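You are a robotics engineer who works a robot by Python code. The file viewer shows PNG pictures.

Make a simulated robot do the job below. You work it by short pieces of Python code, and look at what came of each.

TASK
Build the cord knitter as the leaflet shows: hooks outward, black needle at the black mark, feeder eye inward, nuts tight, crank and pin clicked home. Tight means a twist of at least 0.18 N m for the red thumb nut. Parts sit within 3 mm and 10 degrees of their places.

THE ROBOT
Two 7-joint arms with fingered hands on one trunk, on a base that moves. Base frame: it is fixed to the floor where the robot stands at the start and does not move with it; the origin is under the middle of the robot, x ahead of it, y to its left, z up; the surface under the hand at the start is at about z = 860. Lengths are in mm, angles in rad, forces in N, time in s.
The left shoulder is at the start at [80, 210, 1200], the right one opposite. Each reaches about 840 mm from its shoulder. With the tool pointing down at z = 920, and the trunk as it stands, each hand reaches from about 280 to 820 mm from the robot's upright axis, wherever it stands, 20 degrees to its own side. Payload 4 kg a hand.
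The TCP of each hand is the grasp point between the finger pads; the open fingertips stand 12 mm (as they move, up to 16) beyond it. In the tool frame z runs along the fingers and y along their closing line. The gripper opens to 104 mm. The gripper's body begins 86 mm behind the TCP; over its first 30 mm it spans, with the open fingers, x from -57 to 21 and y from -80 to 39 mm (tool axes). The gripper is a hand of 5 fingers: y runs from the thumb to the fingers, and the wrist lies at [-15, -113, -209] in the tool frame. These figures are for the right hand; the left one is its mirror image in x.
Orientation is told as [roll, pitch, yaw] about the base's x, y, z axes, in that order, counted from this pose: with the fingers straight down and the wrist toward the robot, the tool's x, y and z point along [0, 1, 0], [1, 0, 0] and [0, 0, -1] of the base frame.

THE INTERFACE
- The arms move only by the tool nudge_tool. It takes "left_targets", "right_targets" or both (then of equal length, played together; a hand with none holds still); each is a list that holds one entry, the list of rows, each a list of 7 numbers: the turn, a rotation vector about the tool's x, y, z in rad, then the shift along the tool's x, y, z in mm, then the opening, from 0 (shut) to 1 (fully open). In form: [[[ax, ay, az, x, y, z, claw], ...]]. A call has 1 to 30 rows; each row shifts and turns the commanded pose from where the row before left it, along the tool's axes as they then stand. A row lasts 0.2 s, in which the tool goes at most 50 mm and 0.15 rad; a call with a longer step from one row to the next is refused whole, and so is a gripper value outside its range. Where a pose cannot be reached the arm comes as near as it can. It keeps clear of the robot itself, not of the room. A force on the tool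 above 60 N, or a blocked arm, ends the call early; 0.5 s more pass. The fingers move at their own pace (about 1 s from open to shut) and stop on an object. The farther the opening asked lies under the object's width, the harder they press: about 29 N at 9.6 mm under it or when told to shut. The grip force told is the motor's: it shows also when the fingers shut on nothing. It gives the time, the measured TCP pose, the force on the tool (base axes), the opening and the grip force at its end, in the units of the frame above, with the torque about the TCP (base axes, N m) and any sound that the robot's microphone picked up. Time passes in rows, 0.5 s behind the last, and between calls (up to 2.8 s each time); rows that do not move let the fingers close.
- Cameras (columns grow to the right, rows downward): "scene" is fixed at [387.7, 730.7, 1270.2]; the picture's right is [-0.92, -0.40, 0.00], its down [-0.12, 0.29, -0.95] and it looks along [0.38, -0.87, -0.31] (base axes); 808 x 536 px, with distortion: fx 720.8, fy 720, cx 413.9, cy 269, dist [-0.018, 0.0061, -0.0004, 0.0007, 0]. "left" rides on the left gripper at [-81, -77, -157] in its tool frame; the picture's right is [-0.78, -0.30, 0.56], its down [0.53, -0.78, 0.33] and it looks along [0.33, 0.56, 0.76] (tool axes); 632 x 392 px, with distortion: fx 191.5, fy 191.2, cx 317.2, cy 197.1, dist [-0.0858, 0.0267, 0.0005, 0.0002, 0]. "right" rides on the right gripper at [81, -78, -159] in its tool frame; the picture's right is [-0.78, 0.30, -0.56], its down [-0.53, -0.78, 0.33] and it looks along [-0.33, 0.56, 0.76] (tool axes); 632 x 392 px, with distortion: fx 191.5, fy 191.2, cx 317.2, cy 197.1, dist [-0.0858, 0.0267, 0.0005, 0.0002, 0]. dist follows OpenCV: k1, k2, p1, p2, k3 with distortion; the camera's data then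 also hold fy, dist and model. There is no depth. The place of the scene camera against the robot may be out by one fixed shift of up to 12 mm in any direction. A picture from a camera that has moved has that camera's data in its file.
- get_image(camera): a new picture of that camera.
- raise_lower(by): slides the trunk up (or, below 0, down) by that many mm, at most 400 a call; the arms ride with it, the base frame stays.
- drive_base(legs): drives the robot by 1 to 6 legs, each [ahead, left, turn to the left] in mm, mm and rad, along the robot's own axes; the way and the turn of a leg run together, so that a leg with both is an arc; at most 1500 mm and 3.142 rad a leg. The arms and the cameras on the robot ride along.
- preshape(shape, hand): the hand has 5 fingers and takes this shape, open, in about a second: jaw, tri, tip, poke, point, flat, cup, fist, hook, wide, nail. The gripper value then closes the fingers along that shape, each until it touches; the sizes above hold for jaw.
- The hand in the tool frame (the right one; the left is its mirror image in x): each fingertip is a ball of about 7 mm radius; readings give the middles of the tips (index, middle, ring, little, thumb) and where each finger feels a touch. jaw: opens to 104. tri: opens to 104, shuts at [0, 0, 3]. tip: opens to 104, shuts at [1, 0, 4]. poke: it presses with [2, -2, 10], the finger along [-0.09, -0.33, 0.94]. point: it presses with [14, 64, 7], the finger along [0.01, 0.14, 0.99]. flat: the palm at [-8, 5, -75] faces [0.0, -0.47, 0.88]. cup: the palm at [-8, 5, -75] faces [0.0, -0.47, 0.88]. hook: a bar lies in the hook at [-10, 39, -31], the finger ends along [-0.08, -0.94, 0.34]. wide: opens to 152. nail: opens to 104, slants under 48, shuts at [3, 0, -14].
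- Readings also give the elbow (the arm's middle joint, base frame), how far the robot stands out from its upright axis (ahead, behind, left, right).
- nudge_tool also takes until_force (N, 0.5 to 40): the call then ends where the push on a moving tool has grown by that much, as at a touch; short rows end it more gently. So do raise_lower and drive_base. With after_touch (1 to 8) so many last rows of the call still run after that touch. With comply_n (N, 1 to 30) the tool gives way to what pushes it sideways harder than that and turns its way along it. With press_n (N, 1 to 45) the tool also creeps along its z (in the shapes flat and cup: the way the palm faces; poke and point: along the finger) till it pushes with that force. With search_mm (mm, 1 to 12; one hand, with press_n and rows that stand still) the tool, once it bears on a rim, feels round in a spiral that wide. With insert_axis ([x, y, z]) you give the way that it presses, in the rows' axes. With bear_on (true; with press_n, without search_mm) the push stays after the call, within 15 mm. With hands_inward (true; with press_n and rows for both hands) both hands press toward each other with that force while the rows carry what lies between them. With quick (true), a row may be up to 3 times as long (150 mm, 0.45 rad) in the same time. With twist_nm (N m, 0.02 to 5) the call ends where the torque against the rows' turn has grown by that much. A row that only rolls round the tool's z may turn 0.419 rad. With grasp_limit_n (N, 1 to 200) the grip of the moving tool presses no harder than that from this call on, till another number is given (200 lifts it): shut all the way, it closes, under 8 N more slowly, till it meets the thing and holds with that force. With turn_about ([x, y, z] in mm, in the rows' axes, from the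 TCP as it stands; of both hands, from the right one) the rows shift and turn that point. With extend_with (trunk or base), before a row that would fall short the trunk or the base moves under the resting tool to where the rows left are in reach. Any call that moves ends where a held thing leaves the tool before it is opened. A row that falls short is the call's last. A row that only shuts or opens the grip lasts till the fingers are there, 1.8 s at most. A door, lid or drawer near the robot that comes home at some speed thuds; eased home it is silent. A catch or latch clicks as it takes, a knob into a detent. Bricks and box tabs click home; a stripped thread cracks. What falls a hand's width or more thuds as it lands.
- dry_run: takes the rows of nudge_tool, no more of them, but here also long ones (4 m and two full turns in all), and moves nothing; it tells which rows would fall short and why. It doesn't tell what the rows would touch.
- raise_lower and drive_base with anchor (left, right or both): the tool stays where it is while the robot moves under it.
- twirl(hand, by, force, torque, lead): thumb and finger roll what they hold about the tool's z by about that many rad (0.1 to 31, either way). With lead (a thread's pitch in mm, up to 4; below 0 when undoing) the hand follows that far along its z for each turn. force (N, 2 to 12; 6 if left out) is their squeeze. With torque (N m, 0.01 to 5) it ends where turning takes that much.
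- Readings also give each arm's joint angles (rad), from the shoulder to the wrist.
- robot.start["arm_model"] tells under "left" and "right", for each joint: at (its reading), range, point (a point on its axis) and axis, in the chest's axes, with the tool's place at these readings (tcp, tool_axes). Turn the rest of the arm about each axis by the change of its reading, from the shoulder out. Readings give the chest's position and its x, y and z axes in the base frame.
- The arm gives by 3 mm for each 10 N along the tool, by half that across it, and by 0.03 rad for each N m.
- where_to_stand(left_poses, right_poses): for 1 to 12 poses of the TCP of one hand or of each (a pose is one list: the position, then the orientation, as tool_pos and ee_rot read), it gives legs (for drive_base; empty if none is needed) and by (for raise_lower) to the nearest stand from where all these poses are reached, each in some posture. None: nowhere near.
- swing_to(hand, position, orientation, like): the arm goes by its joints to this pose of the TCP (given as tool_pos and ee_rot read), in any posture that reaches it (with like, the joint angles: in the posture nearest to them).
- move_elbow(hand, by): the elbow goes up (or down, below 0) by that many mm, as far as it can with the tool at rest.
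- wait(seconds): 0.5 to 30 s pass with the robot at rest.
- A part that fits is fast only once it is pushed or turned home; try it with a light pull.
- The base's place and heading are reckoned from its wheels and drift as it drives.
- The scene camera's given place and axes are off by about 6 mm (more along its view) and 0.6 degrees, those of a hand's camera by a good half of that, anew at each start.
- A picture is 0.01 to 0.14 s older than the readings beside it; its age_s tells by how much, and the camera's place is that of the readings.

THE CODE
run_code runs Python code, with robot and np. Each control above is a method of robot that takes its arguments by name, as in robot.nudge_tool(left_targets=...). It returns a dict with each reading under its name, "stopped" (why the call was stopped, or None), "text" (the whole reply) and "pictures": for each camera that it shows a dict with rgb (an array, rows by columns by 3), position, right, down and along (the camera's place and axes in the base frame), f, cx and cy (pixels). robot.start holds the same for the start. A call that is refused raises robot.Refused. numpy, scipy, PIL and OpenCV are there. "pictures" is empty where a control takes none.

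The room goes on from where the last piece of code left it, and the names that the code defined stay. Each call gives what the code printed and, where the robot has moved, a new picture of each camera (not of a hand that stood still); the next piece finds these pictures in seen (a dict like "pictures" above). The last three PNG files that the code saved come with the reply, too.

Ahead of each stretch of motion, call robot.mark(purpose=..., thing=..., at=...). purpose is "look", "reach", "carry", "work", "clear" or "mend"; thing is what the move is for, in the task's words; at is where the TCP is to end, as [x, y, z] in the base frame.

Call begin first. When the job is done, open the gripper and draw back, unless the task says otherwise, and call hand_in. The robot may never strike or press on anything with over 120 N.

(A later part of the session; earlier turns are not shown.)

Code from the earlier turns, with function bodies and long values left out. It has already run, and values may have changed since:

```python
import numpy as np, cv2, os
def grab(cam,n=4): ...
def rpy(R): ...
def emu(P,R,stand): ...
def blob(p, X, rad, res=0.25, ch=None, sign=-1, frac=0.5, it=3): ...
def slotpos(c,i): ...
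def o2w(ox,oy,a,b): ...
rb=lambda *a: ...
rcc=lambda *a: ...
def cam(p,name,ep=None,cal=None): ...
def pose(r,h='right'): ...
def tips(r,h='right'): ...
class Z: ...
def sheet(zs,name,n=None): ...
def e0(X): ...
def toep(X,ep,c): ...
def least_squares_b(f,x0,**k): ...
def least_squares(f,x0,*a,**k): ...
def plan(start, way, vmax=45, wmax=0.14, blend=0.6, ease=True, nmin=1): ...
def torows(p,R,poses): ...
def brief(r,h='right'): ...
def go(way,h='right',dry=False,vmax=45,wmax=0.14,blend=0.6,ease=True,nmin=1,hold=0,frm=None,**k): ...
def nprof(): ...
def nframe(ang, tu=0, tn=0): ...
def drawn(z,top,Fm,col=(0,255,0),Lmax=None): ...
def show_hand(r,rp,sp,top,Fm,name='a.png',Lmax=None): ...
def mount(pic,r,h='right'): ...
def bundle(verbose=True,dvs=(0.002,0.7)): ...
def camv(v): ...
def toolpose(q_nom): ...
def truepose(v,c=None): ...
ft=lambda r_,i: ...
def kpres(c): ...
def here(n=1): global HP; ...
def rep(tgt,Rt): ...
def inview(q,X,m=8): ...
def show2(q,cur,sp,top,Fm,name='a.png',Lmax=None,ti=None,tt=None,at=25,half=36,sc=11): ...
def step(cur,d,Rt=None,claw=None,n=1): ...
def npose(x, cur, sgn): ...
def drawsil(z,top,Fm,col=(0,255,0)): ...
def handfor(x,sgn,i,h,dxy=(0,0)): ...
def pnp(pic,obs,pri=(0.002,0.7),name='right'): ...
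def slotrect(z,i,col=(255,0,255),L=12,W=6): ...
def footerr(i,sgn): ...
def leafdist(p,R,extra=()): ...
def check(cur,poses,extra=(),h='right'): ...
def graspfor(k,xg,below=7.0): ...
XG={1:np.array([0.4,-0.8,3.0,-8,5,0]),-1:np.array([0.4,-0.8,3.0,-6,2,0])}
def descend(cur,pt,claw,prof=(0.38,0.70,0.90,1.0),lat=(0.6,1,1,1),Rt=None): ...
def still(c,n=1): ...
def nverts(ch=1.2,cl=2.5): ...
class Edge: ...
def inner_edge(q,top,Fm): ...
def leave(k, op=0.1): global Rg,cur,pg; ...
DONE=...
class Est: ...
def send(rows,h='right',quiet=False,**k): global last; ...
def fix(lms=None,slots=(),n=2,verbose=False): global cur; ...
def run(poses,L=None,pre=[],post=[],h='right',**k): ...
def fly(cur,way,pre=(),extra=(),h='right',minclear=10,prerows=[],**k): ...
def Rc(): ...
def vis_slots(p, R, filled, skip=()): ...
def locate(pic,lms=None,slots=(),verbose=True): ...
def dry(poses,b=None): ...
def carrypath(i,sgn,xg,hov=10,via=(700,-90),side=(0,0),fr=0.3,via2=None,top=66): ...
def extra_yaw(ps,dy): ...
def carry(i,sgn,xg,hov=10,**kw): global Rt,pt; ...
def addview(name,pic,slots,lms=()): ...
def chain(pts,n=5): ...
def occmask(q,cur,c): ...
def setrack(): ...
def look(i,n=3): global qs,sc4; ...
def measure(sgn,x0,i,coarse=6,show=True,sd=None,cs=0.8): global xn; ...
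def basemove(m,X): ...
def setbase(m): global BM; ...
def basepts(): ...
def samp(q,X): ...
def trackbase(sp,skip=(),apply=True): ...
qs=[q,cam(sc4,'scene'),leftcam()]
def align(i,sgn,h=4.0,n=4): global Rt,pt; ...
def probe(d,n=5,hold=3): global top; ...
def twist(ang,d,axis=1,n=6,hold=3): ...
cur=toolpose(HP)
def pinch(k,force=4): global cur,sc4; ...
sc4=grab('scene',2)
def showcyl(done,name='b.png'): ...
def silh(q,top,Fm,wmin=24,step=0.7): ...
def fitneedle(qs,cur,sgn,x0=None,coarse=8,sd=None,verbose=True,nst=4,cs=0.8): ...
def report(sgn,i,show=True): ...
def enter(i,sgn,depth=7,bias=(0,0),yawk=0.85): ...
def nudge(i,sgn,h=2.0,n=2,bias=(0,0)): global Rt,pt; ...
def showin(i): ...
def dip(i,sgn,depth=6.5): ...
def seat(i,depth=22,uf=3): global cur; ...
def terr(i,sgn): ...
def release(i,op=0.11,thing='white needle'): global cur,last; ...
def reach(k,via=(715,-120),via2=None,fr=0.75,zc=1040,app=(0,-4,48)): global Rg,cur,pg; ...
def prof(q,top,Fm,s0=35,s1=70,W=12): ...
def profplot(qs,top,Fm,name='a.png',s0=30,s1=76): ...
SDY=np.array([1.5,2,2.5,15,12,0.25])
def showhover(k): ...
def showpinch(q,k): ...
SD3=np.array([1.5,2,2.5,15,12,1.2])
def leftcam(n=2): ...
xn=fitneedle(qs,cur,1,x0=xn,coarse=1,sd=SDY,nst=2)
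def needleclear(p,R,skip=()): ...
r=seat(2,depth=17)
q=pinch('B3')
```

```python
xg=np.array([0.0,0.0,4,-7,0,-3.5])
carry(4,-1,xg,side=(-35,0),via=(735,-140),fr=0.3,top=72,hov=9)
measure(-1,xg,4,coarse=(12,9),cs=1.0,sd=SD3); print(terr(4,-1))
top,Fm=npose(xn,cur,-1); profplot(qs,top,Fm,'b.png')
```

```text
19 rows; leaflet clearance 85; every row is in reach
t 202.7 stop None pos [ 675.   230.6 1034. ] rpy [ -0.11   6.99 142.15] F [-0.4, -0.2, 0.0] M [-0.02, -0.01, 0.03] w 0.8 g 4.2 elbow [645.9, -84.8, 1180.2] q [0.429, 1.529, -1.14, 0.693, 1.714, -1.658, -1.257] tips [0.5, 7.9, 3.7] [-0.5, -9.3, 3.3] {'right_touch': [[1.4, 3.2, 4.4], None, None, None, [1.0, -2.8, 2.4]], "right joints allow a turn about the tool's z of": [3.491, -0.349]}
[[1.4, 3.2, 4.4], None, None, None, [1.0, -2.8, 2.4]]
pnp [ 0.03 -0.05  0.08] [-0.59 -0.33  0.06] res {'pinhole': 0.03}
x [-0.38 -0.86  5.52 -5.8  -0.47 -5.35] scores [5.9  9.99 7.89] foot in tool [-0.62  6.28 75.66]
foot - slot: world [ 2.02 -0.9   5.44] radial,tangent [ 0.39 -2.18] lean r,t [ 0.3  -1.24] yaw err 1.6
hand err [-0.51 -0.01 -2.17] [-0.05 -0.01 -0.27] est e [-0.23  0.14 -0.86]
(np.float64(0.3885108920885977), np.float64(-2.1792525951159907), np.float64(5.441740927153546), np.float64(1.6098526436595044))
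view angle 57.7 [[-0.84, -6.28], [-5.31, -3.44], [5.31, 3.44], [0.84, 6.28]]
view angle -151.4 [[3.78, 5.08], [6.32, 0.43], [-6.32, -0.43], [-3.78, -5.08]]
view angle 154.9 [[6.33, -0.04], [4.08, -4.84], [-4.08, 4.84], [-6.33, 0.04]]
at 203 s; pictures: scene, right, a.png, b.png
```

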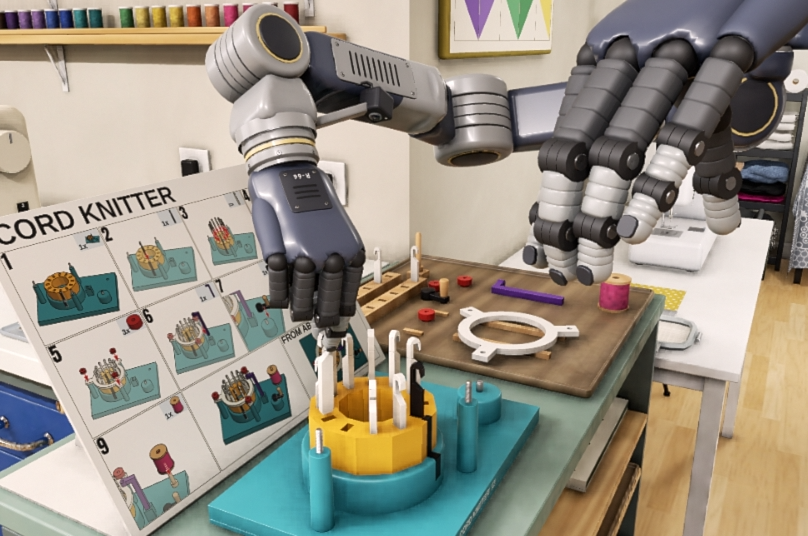

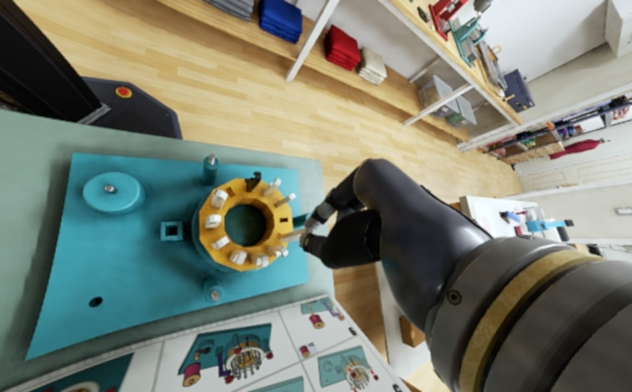

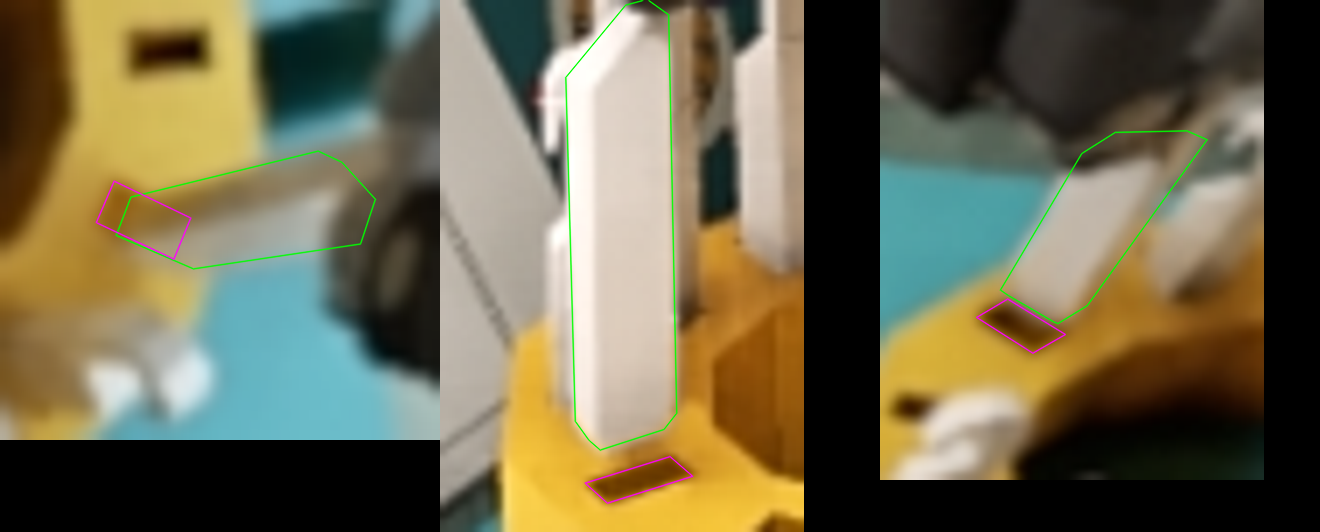

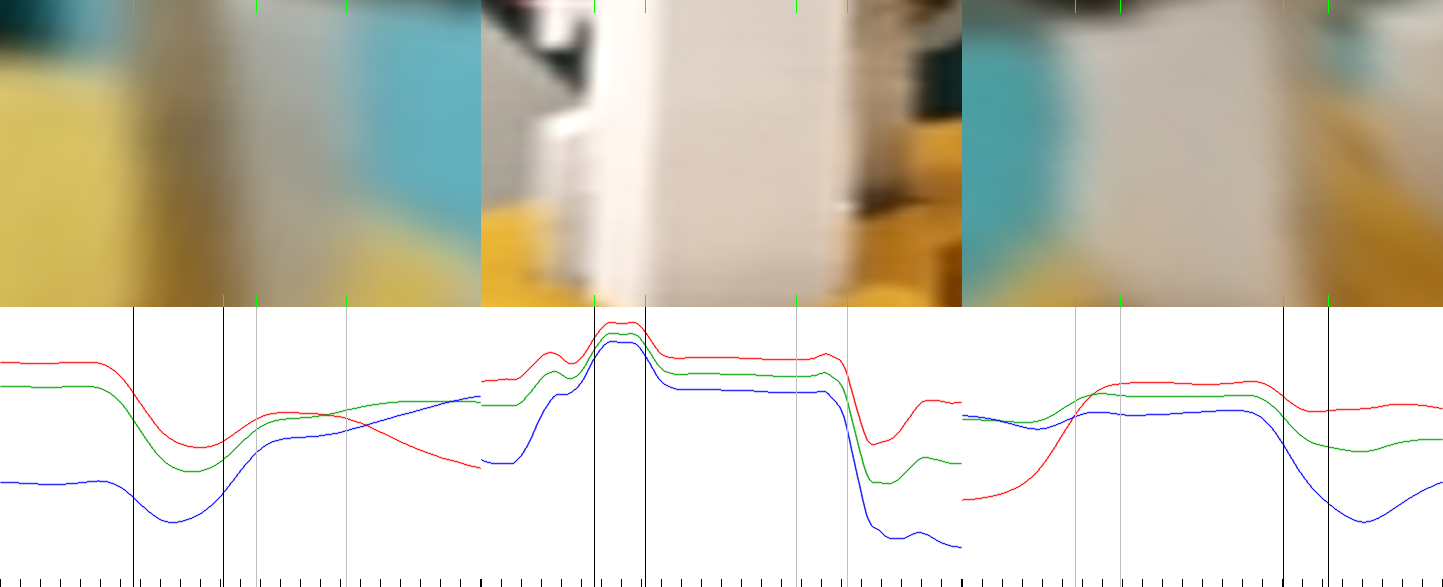

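```python
FS=[3]
def look(i,n=3):
    global sc4,qs
    q=fix(lms=['pinhole'],slots=FS,n=n,verbose=True); sc4=grab('scene',n); qs=[q,cam(sc4,'scene'),leftcam()]
nudge(4,-1,2.6); measure(-1,xn,4,coarse=3,sd=SD3); print(terr(4,-1))
```

```text
t 204.2 stop None pos [ 673.6  230.5 1031.5] rpy [ -0.23   7.22 142.09] F [0.2, -0.7, 0.1] M [0.03, -0.03, -0.04] w 0.8 g 4.0 elbow [648.9, -87.4, 1178.7] q [0.436, 1.522, -1.14, 0.716, 1.709, -1.653, -1.246] tips [0.5, 7.9, 3.7] [-0.5, -9.3, 3.3] {'right_touch': [[1.3, 2.9, 3.9], None, None, None, [1.3, -3.0, 2.7]], "right joints allow a turn about the tool's z of": [3.491, -0.349]}
[[1.3, 2.9, 3.9], None, None, None, [1.3, -3.0, 2.7]]
pnp [ 0.06 -0.04  0.04] [-1.1  -0.18  0.29] res {'pinhole': 0.01, 3: 0.03}
x [ 0.54 -1.96  5.68 -6.42 -1.31 -6.87] scores [ 6.03 10.36  7.98] foot in tool [-0.59  6.01 75.72]
foot - slot: world [ 0.76 -1.25  3.04] radial,tangent [-0.61 -1.33] lean r,t [ 1.11 -0.82] yaw err 3.3
hand err [ 0.3  -0.96  0.45] [-0.11 -0.22 -0.12] est e [ 0.05 -0.25 -0.29]
(np.float64(-0.6112502603639761), np.float64(-1.3273995379829744), np.float64(3.043966181216433), np.float64(3.2913495642639017))
at 204 s; pictures: scene, a.png
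```

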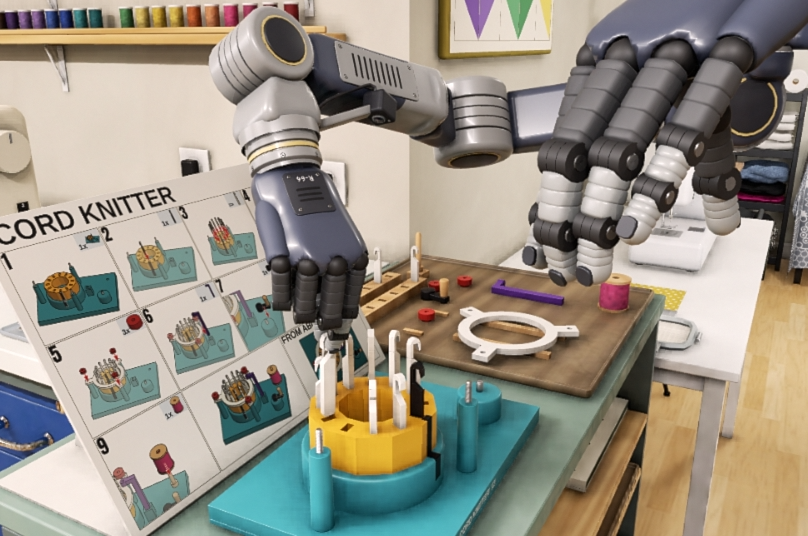

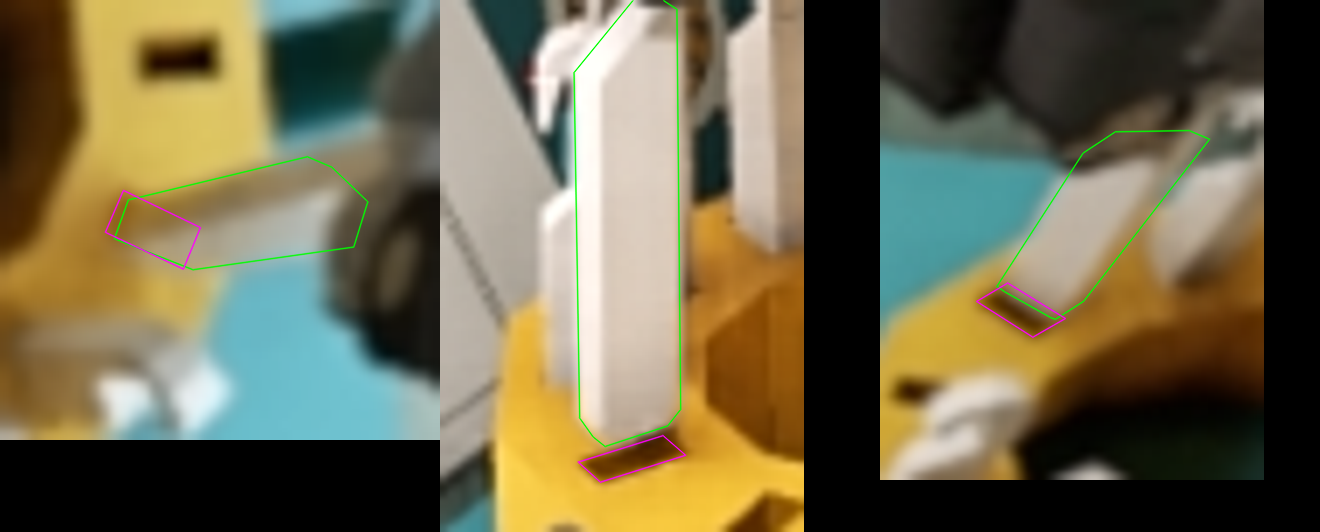

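```python
r=dip(4,-1)
```

```text
t 205.6 stop None pos [ 672.3  230.9 1022.3] rpy [ -0.34   7.28 141.98] F [0.0, 0.4, -0.7] M [-0.03, 0.03, 0.01] w 0.8 g 3.8 elbow [647.7, -88.7, 1175.2] q [0.44, 1.515, -1.171, 0.717, 1.726, -1.628, -1.253] tips [0.5, 7.9, 3.7] [-0.5, -9.3, 3.3] {'right_touch': [[2.1, 3.3, 3.6], None, None, None, [0.7, -2.9, 3.1]], "right joints allow a turn about the tool's z of": [3.491, -0.349]}
[[2.1, 3.3, 3.6], None, None, None, [0.7, -2.9, 3.1]]
pnp [ 0.04 -0.04  0.02] [-0.4  -0.48 -0.46] res {'pinhole': 0.01, 3: 0.04}
moved [-0.59  1.14 -8.99] foot if rigid [ 0.24  0.   -5.95]
at 206 s; pictures: scene, right, a.png
```

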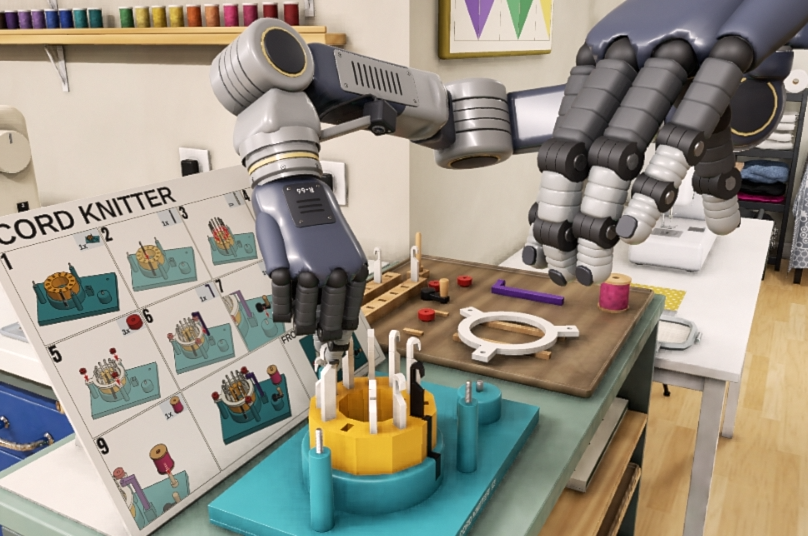

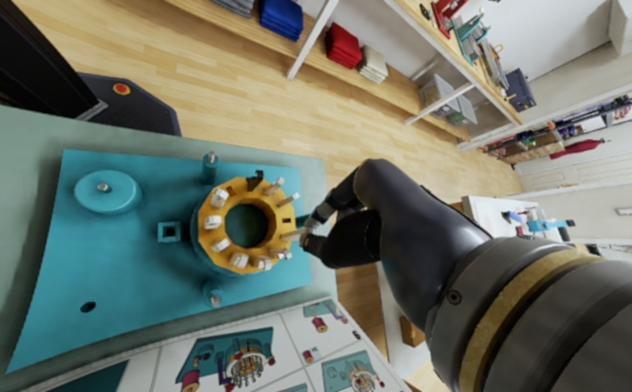

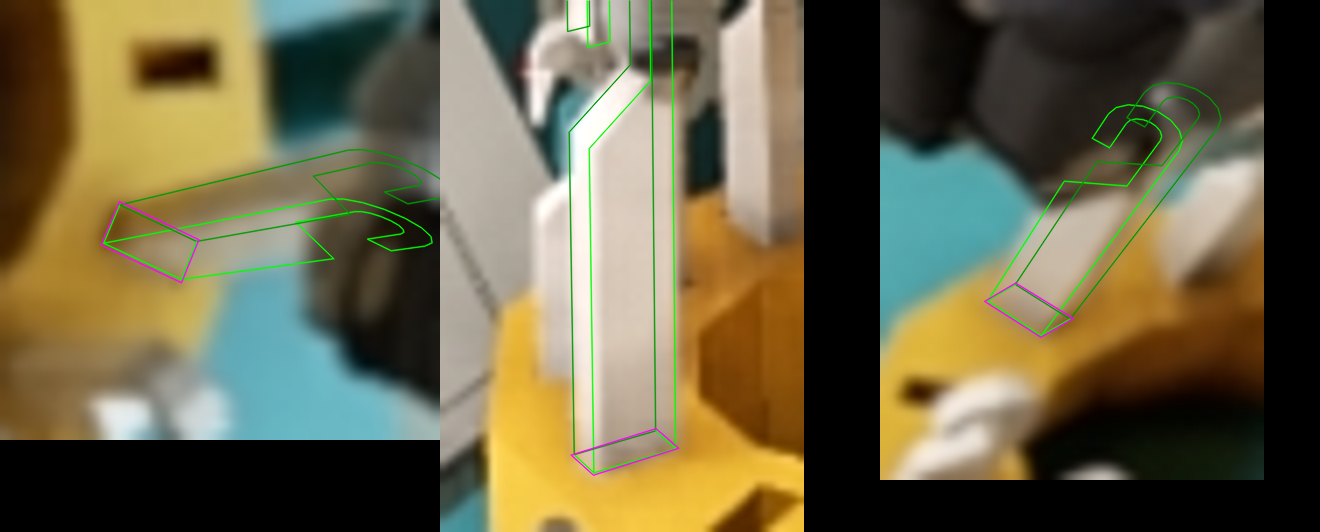

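```python
r=seat(4,depth=18); 
if r['stopped'] is None: release(4)
showcyl(DONE)
```

```text
t 206.8 stop None pos [ 674.9  231.4 1010.2] rpy [ -0.34   7.22 142.04] F [0.3, -0.2, -0.5] M [-0.02, 0.01, 0.03] w 0.8 g 4.2 elbow [649.5, -89.9, 1169.4] q [0.44, 1.492, -1.173, 0.717, 1.716, -1.613, -1.265] tips [0.5, 7.9, 3.7] [1.9, -8.5, 3.3] {'right_touch': [[1.7, 2.9, 3.5], None, None, None, [1.2, -3.0, 3.1]], "right joints allow a turn about the tool's z of": [3.491, -0.349]}
[[1.7, 2.9, 3.5], None, None, None, [1.2, -3.0, 3.1]]
eye over slot [-0.95 -0.58 52.38]
shift [ 1.97 -1.34 -0.  ]
None
base [-0.08 -2.61  0.58] change [-0.04  0.01 -0.  ] {'front': 0.33, 'left': 0.18, 'rightedge': 0.13, 's3': 0.11, 'stud1': 0.09}
at 208 s; pictures: scene, right, b.png
```

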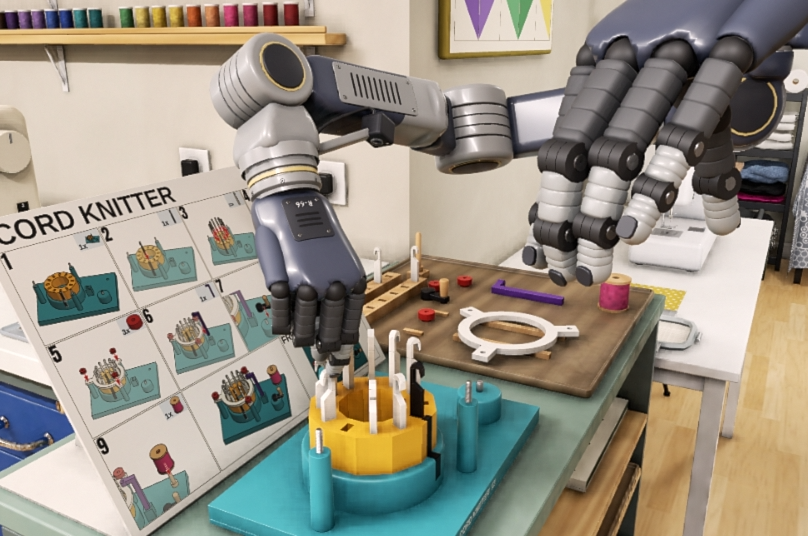

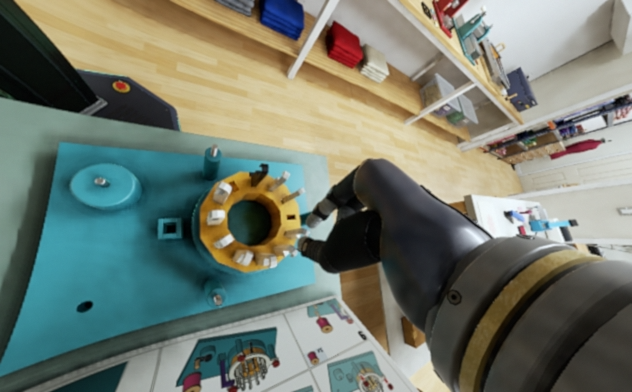

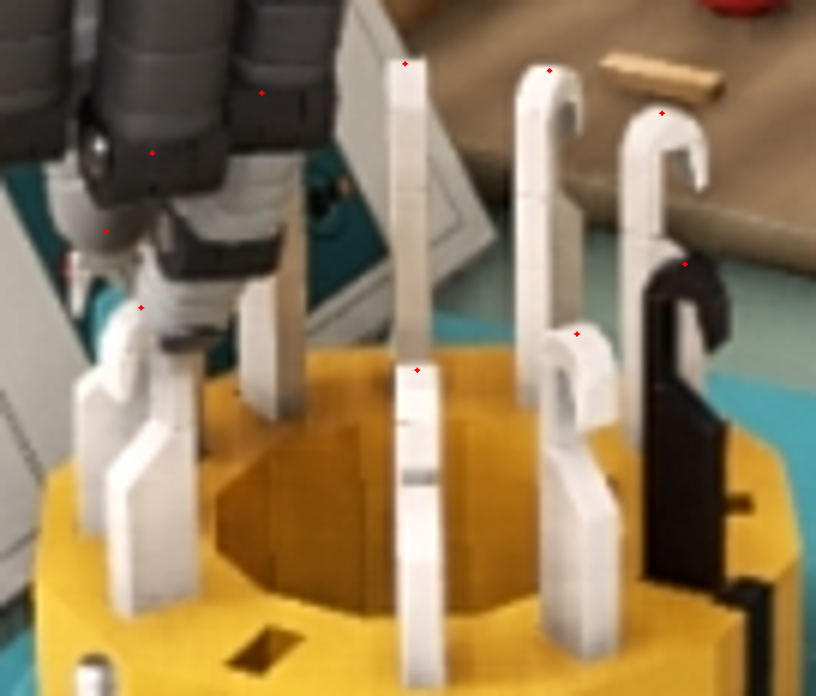

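```python
reach('B4',via=(745,-215),app=(-8,0,46),fr=0.85); showhover('B4')
```

```text
17 rows; leaflet clearance 82; every row is in reach
hover err [-0.36  0.98 23.65] [-0.15  0.16  0.36] est e [-0.08  0.42  0.67]
at 212 s; pictures: scene, right, a.png
```

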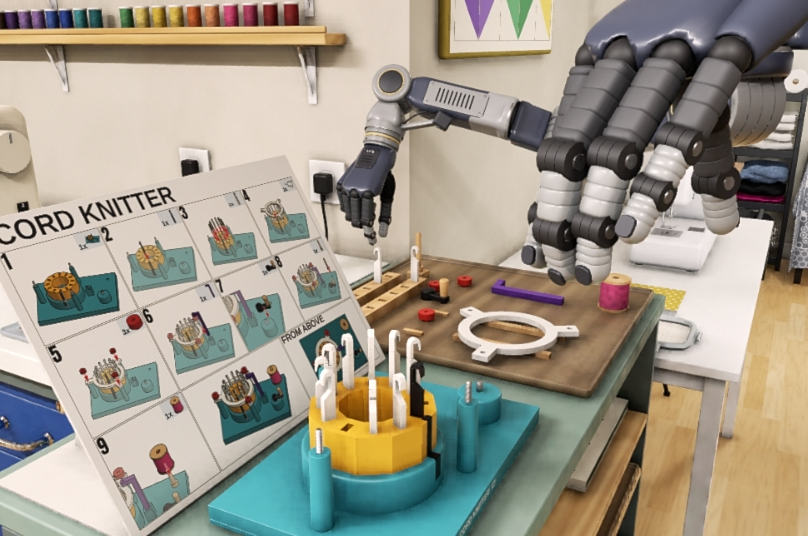

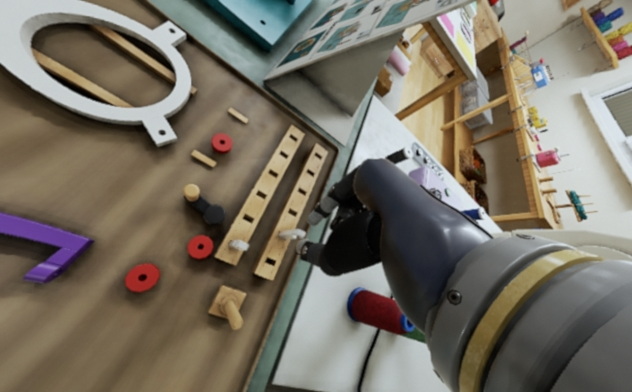

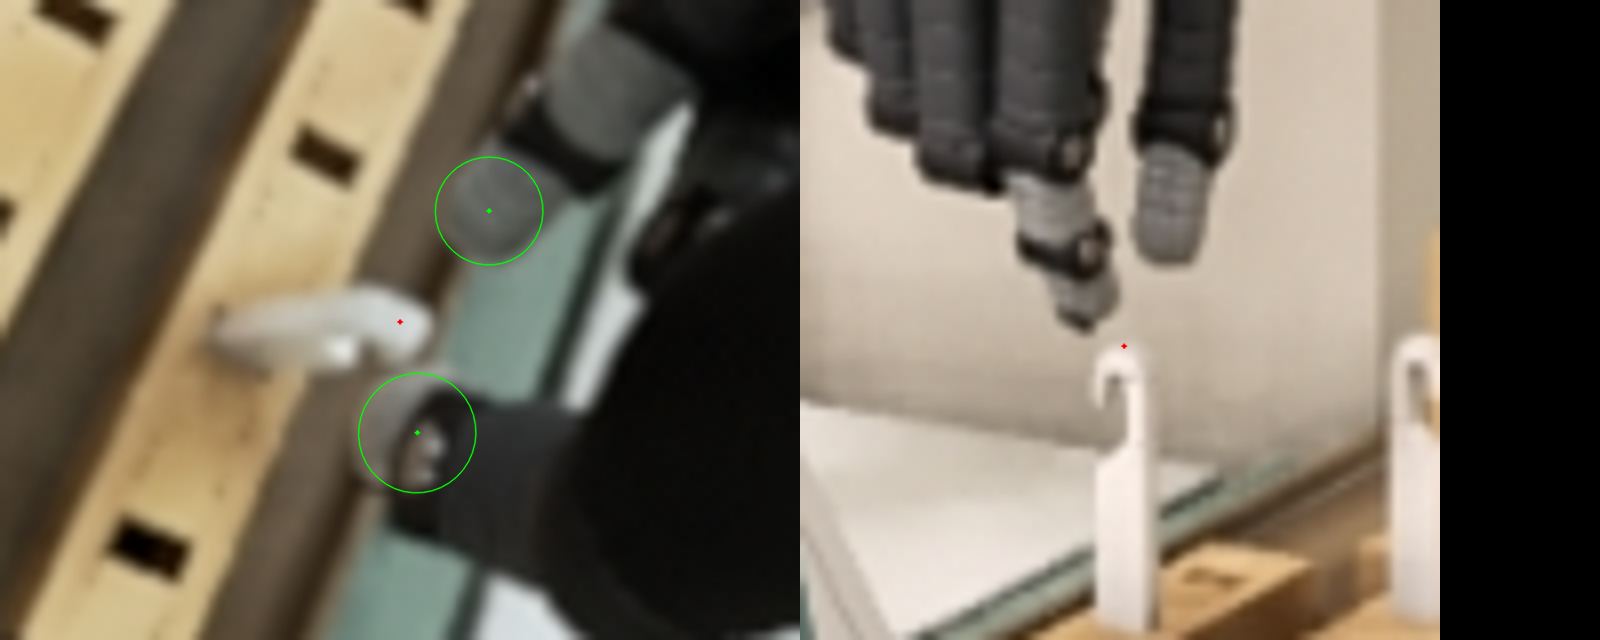

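```python
q=pinch('B4'); showpinch(q,'B4')
for tl in (-5,-8,-14,-21):
    xg=np.array([0.0,0.0,4,tl,0,-4.5])
    pre,way,ps=carrypath(3,-1,xg,9,side=(-35,0),via=(735,-140),fr=0.3,top=72); print(tl,len(ps),dry(ps),np.degrees(rpy(way[-1][1])))
```

```text
err [ 1.01  0.12 -0.38]
t 214.5 stop None pos [ 872.9 -307.7  941.9] rpy [ 0.    8.25 81.07] F [-0.8, 0.0, -0.1] M [-0.01, 0.0, -0.03] w 0.2 g 3.5 elbow [578.4, -415.9, 1110.5] q [1.658, 1.295, -1.093, 0.86, 1.541, -1.623, -1.34] tips [1.7, 7.0, 4.6] [0.7, -8.8, 2.5] {'right_touch': [[1.1, 3.0, 2.8], None, None, None, [0.4, -2.8, 1.7]], "right joints allow a turn about the tool's z of": [3.84, -0.698]}
[[1.1, 3.0, 2.8], None, None, None, [0.4, -2.8, 1.7]]
err [ 0.17  0.53 -0.02]
-5 20 every row is in reach [ -0.2    4.99 171.34]
-8 20 every row is in reach [ -0.32   7.99 171.32]
-14 20 every row is in reach [ -0.56  13.99 171.26]
-21 20 every row is in reach [ -0.87  20.98 171.14]
at 215 s; pictures: scene, right, a.png
```

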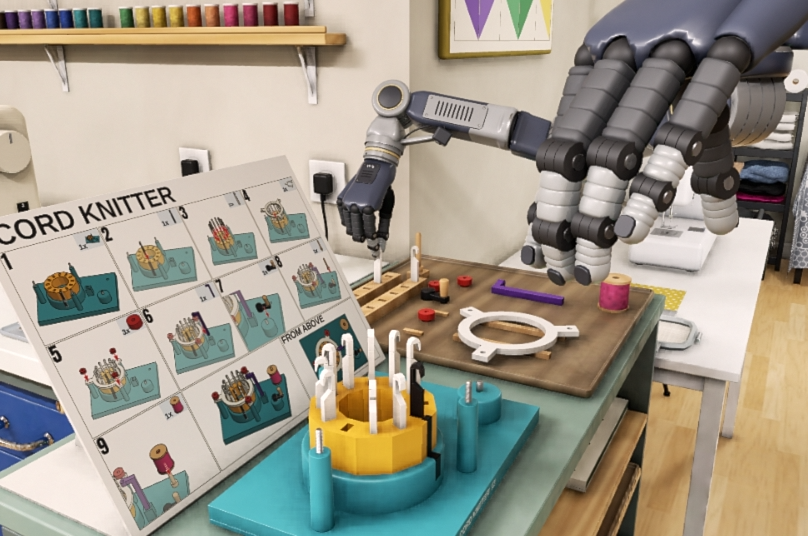

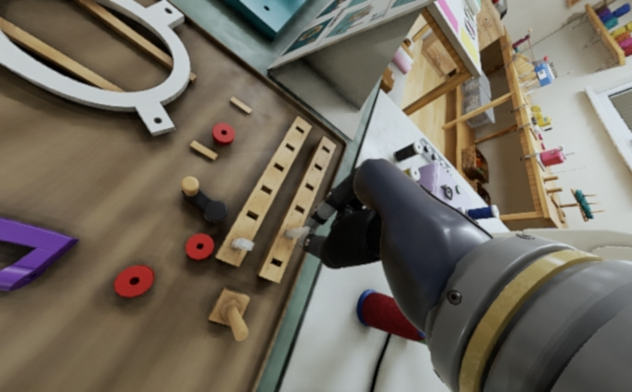

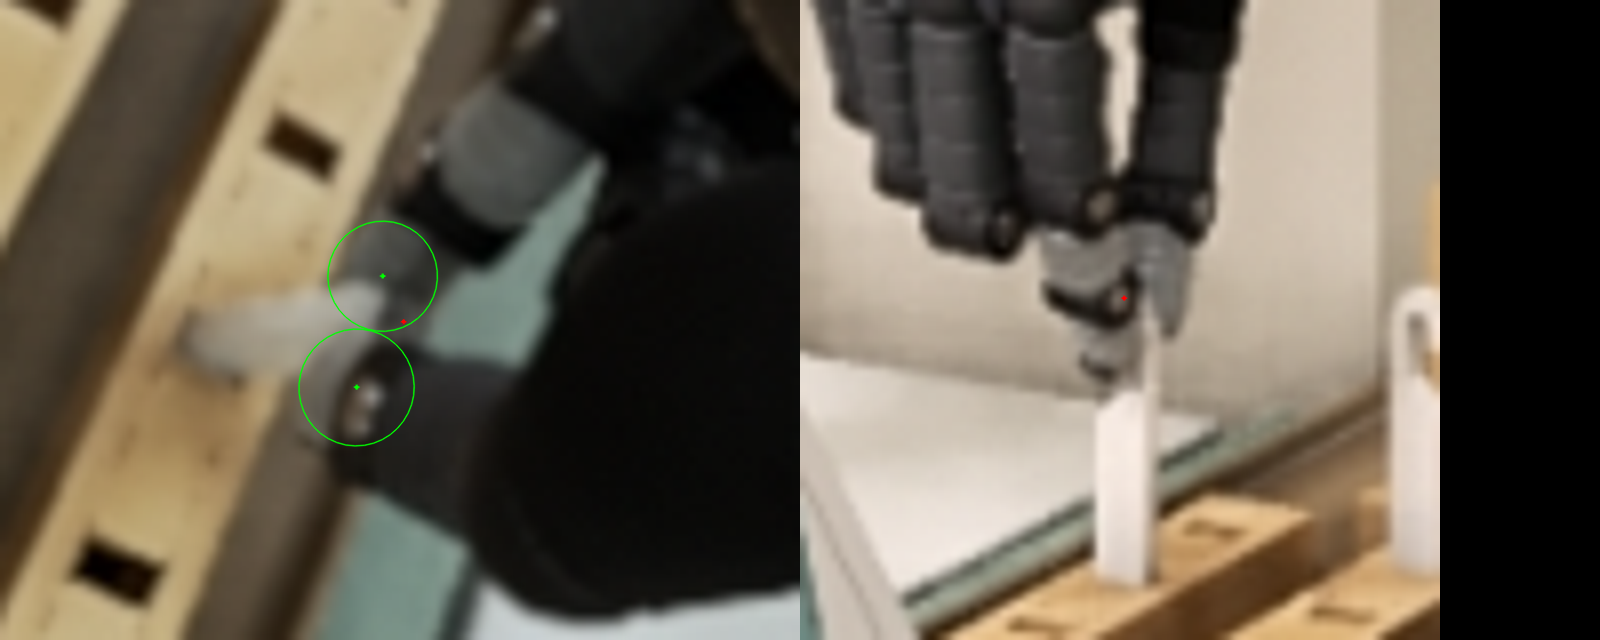

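```python
xg=np.array([0.2,0.2,3.5,-10,0,-4.5]); FS=[]
carry(3,-1,xg,side=(-35,0),via=(735,-140),fr=0.3,top=72,hov=11)
measure(-1,xg,3,coarse=(12,9),cs=1.0,sd=SD3); print(terr(3,-1))
top,Fm=npose(xn,cur,-1); profplot(qs,top,Fm,'b.png')
```

```text
19 rows; leaflet clearance 94; every row is in reach
t 219.5 stop None pos [ 657.2  235.1 1034.2] rpy [ -0.57  10.03 170.97] F [-0.1, 0.0, 0.1] M [-0.03, -0.04, 0.01] w 0.2 g 4.2 elbow [622.2, -43.6, 1205.8] q [0.257, 1.609, -1.25, 0.468, 1.772, -1.848, -1.756] tips [0.5, 6.3, 5.2] [-0.4, -10.2, 2.4] {'right_touch': [[1.6, 1.9, 3.6], None, None, None, [1.6, -4.0, 3.2]], "right joints allow a turn about the tool's z of": [4.189, -0.175]}
[[1.6, 1.9, 3.6], None, None, None, [1.6, -4.0, 3.2]]
pnp [-0.   -0.08  0.  ] [ 0.22 -0.38  0.17] res {'pinhole': 0.01}
x [ 0.28 -1.08  3.74 -8.37 -3.63 -4.81] scores [8.05 9.72 6.21] foot in tool [-3.73  9.35 73.34]
foot - slot: world [7.1  1.55 8.27] radial,tangent [ 2.06 -6.97] lean r,t [ 3.7  -1.78] yaw err 0.4
hand err [ 3.32 -2.56 -2.9 ] [ 0.18 -0.02 -0.27] est e [ 1.3  -0.92 -1.16]
(np.float64(2.059374750917066), np.float64(-6.974183856562604), np.float64(8.269473164009241), np.float64(0.41326786018965106))
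view angle 57.6 [[-0.85, -6.27], [-5.32, -3.43], [5.32, 3.43], [0.85, 6.27]]
view angle -120.2 [[0.6, 6.3], [5.18, 3.64], [-5.18, -3.64], [-0.6, -6.3]]
view angle -171.0 [[5.27, 3.52], [6.09, -1.72], [-6.09, 1.72], [-5.27, -3.52]]
at 220 s; pictures: scene, right, a.png, b.png
```

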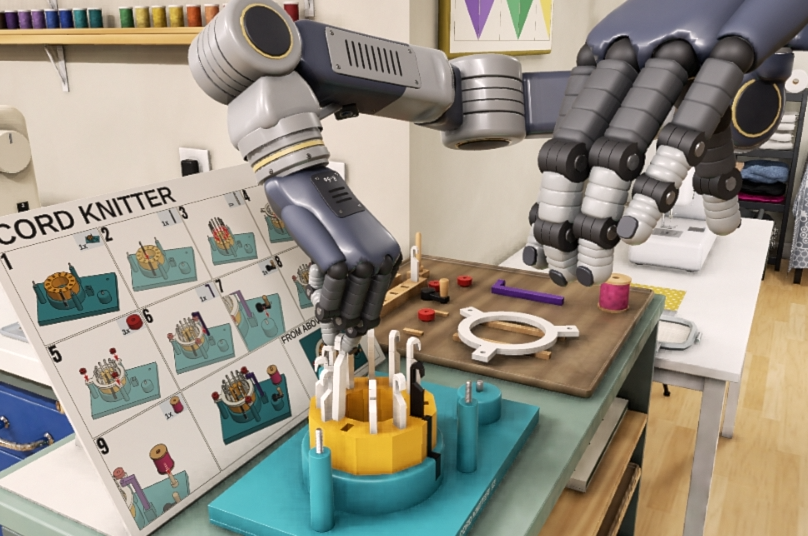

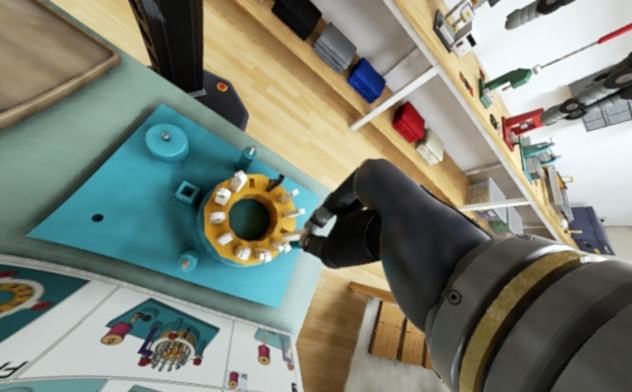

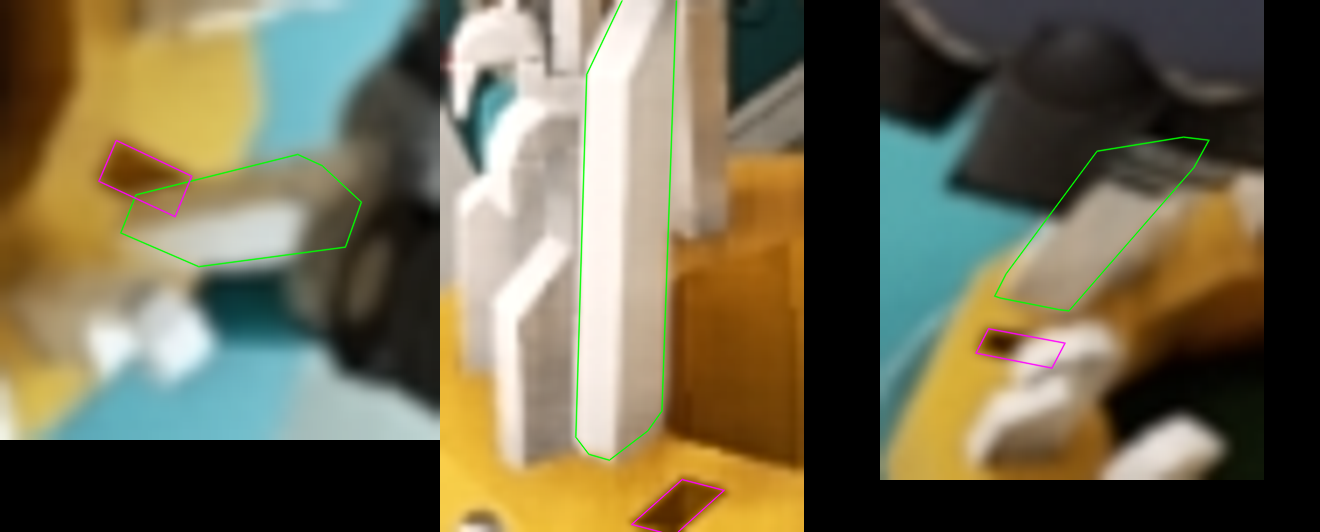

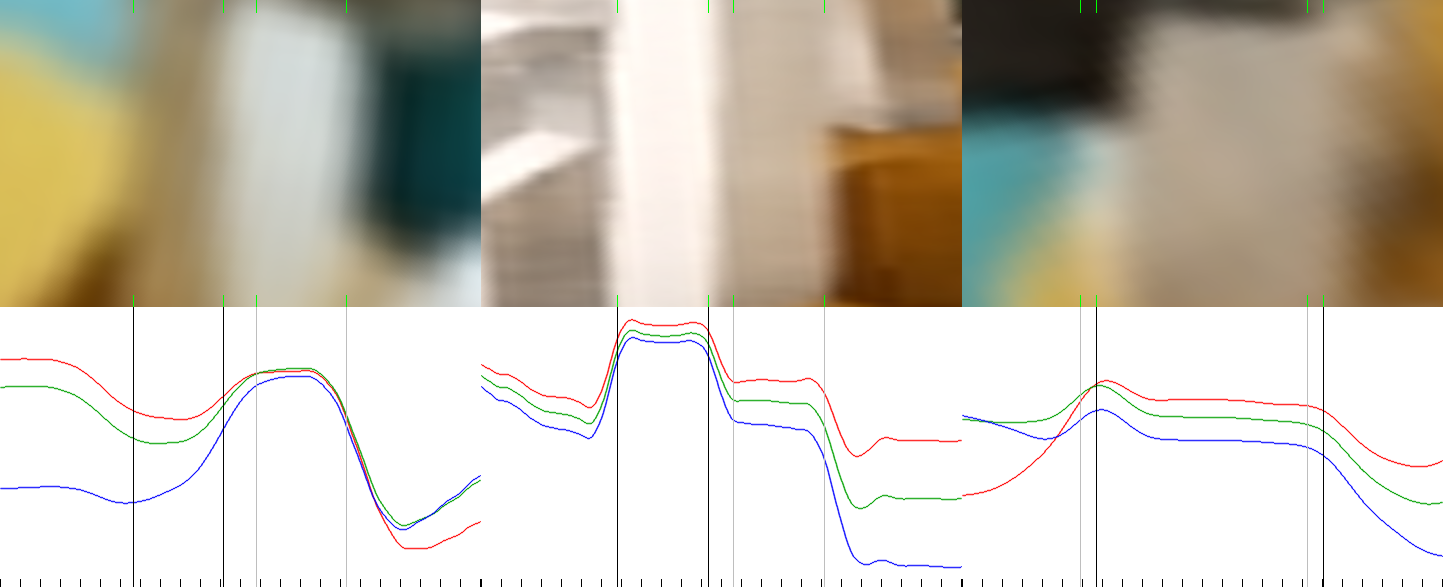

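```python
align(3,-1,3.6,3); measure(-1,xn,3,coarse=4,sd=SDY); print(terr(3,-1))
top,Fm=npose(xn,cur,-1); profplot(qs,top,Fm,'b.png')
```

```text
t 220.4 stop None pos [ 653.2  237.9 1029.9] rpy [  2.92   8.71 171.14] F [0.2, 0.4, -0.3] M [-0.03, 0.02, -0.04] w 0.2 g 3.3 elbow [605.6, -16.8, 1208.5] q [0.164, 1.621, -1.262, 0.3, 1.759, -1.901, -1.799] tips [0.5, 6.3, 5.2] [-0.4, -10.2, 2.4] {'right_touch': [[0.0, 2.2, 2.4], None, None, None, [0.9, -4.8, 3.1]], "right joints allow a turn about the tool's z of": [4.014, 0.0]}
[[0.0, 2.2, 2.4], None, None, None, [0.9, -4.8, 3.1]]
pnp [-0.01 -0.15  0.  ] [ 0.34 -0.55  0.29] res {'pinhole': 0.02}
x [ 1.37 -1.73  5.53 -8.99 -4.1  -4.84] scores [ 7.03 11.46  6.92] foot in tool [-3.18  9.48 74.99]
foot - slot: world [0.3  0.09 3.08] radial,tangent [ 0.11 -0.3 ] lean r,t [0.73 0.4 ] yaw err -0.1
hand err [-0.    0.46  1.09] [ 0.22 -0.22 -0.1 ] est e [0.18 0.16 0.3 ]
(np.float64(0.11473409213813908), np.float64(-0.2961719219055079), np.float64(3.0797727843508937), np.float64(-0.05809706948231746))
view angle 58.2 [[-0.78, -6.28], [-5.28, -3.49], [5.28, 3.49], [0.78, 6.28]]
view angle -121.7 [[0.77, 6.28], [5.28, 3.5], [-5.28, -3.5], [-0.77, -6.28]]
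view angle -176.4 [[5.57, 3.01], [5.9, -2.28], [-5.9, 2.28], [-5.57, -3.01]]
at 220 s; pictures: scene, right, a.png, b.png
```

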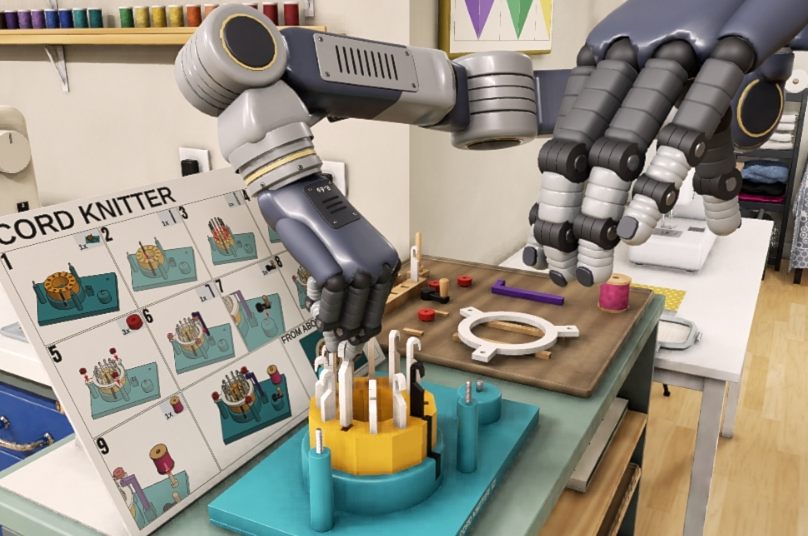

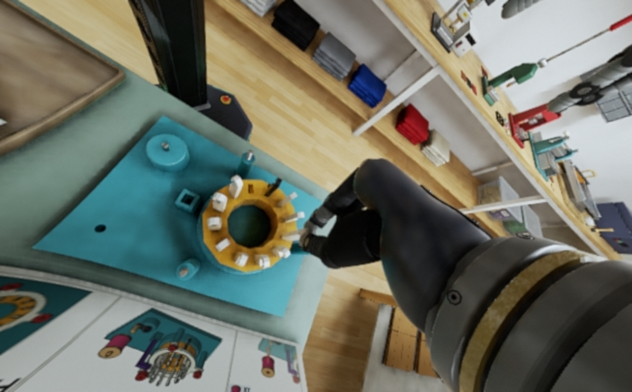

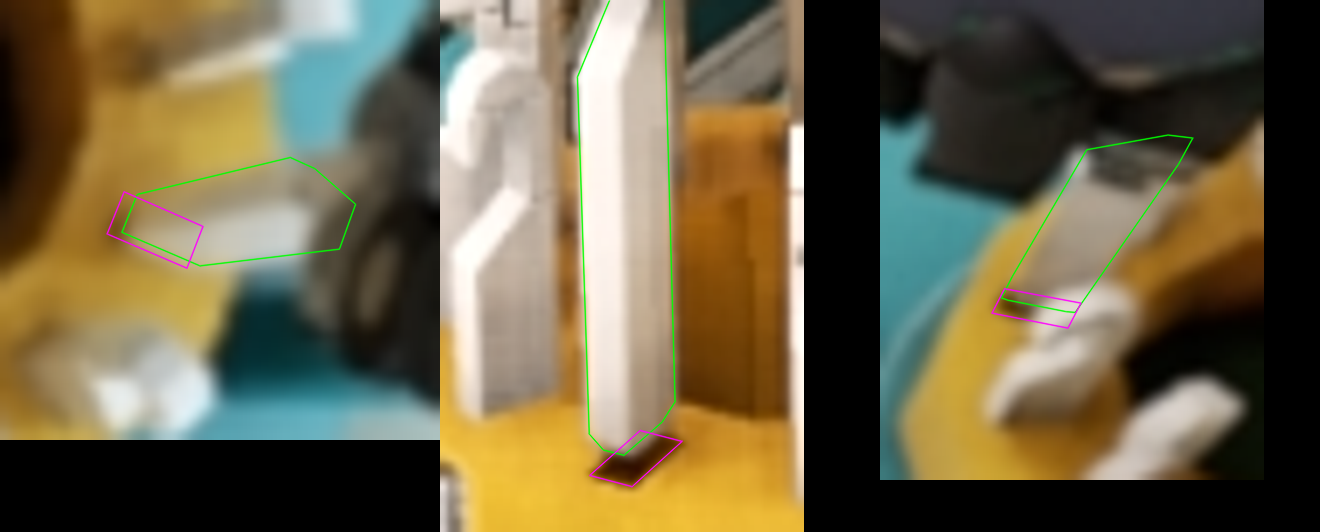

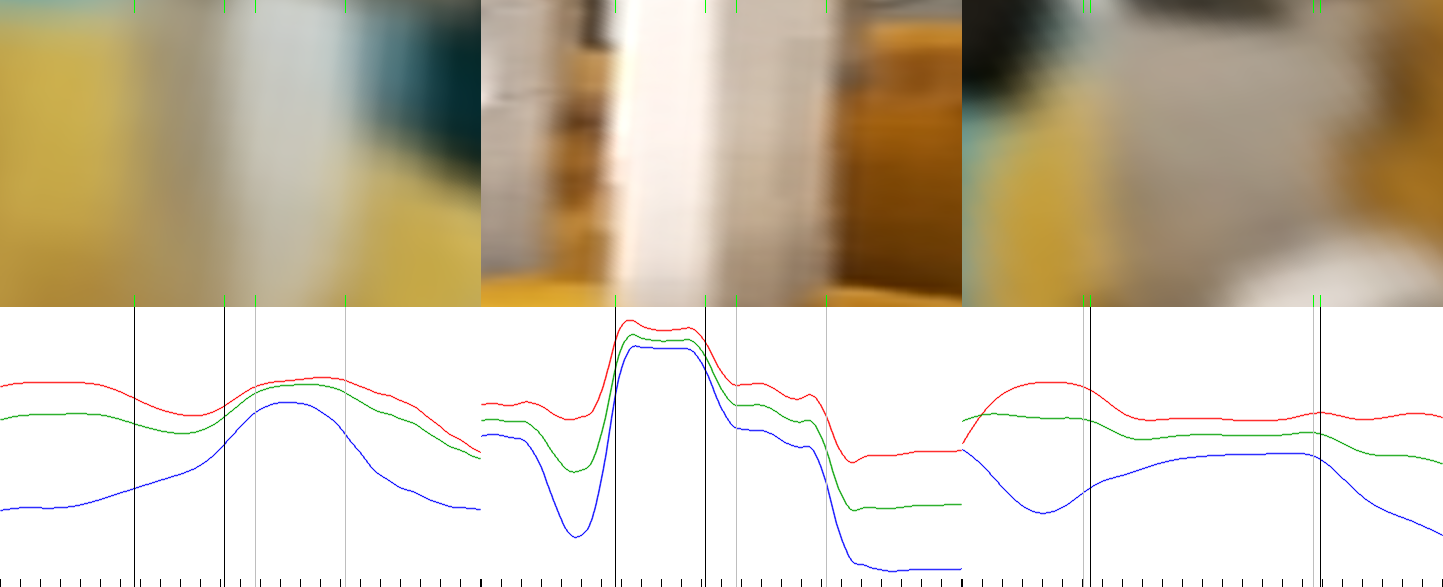

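```python
t=dry([(cur[0]-[0,0,d],Rc(),0) for d in (5,10,16,22)]); print(t)
if 'every' in t:
    xn[0]+=0.3
    r=dip(3,-1)
```

```text
every row is in reach
t 222.2 stop None pos [ 650.3  239.2 1021.5] rpy [  2.92   8.71 171.14] F [-0.4, 0.1, -0.1] M [-0.01, 0.01, 0.01] w 0.2 g 3.7 elbow [607.0, -20.6, 1200.4] q [0.173, 1.602, -1.258, 0.33, 1.754, -1.881, -1.785] tips [0.5, 6.3, 5.2] [0.9, -9.2, 4.3] {'right_touch': [[1.2, 2.2, 3.2], None, None, None, [1.6, -4.1, 3.2]], "right joints allow a turn about the tool's z of": [4.014, 0.0]}
[[1.2, 2.2, 3.2], None, None, None, [1.6, -4.1, 3.2]]
pnp [ 0.03 -0.11  0.05] [-0.09 -0.66  0.29] res {'pinhole': 0.03}
moved [-2.19  0.35 -9.92] foot if rigid [-1.95  0.12 -6.83]
at 222 s; pictures: scene, right, a.png
```

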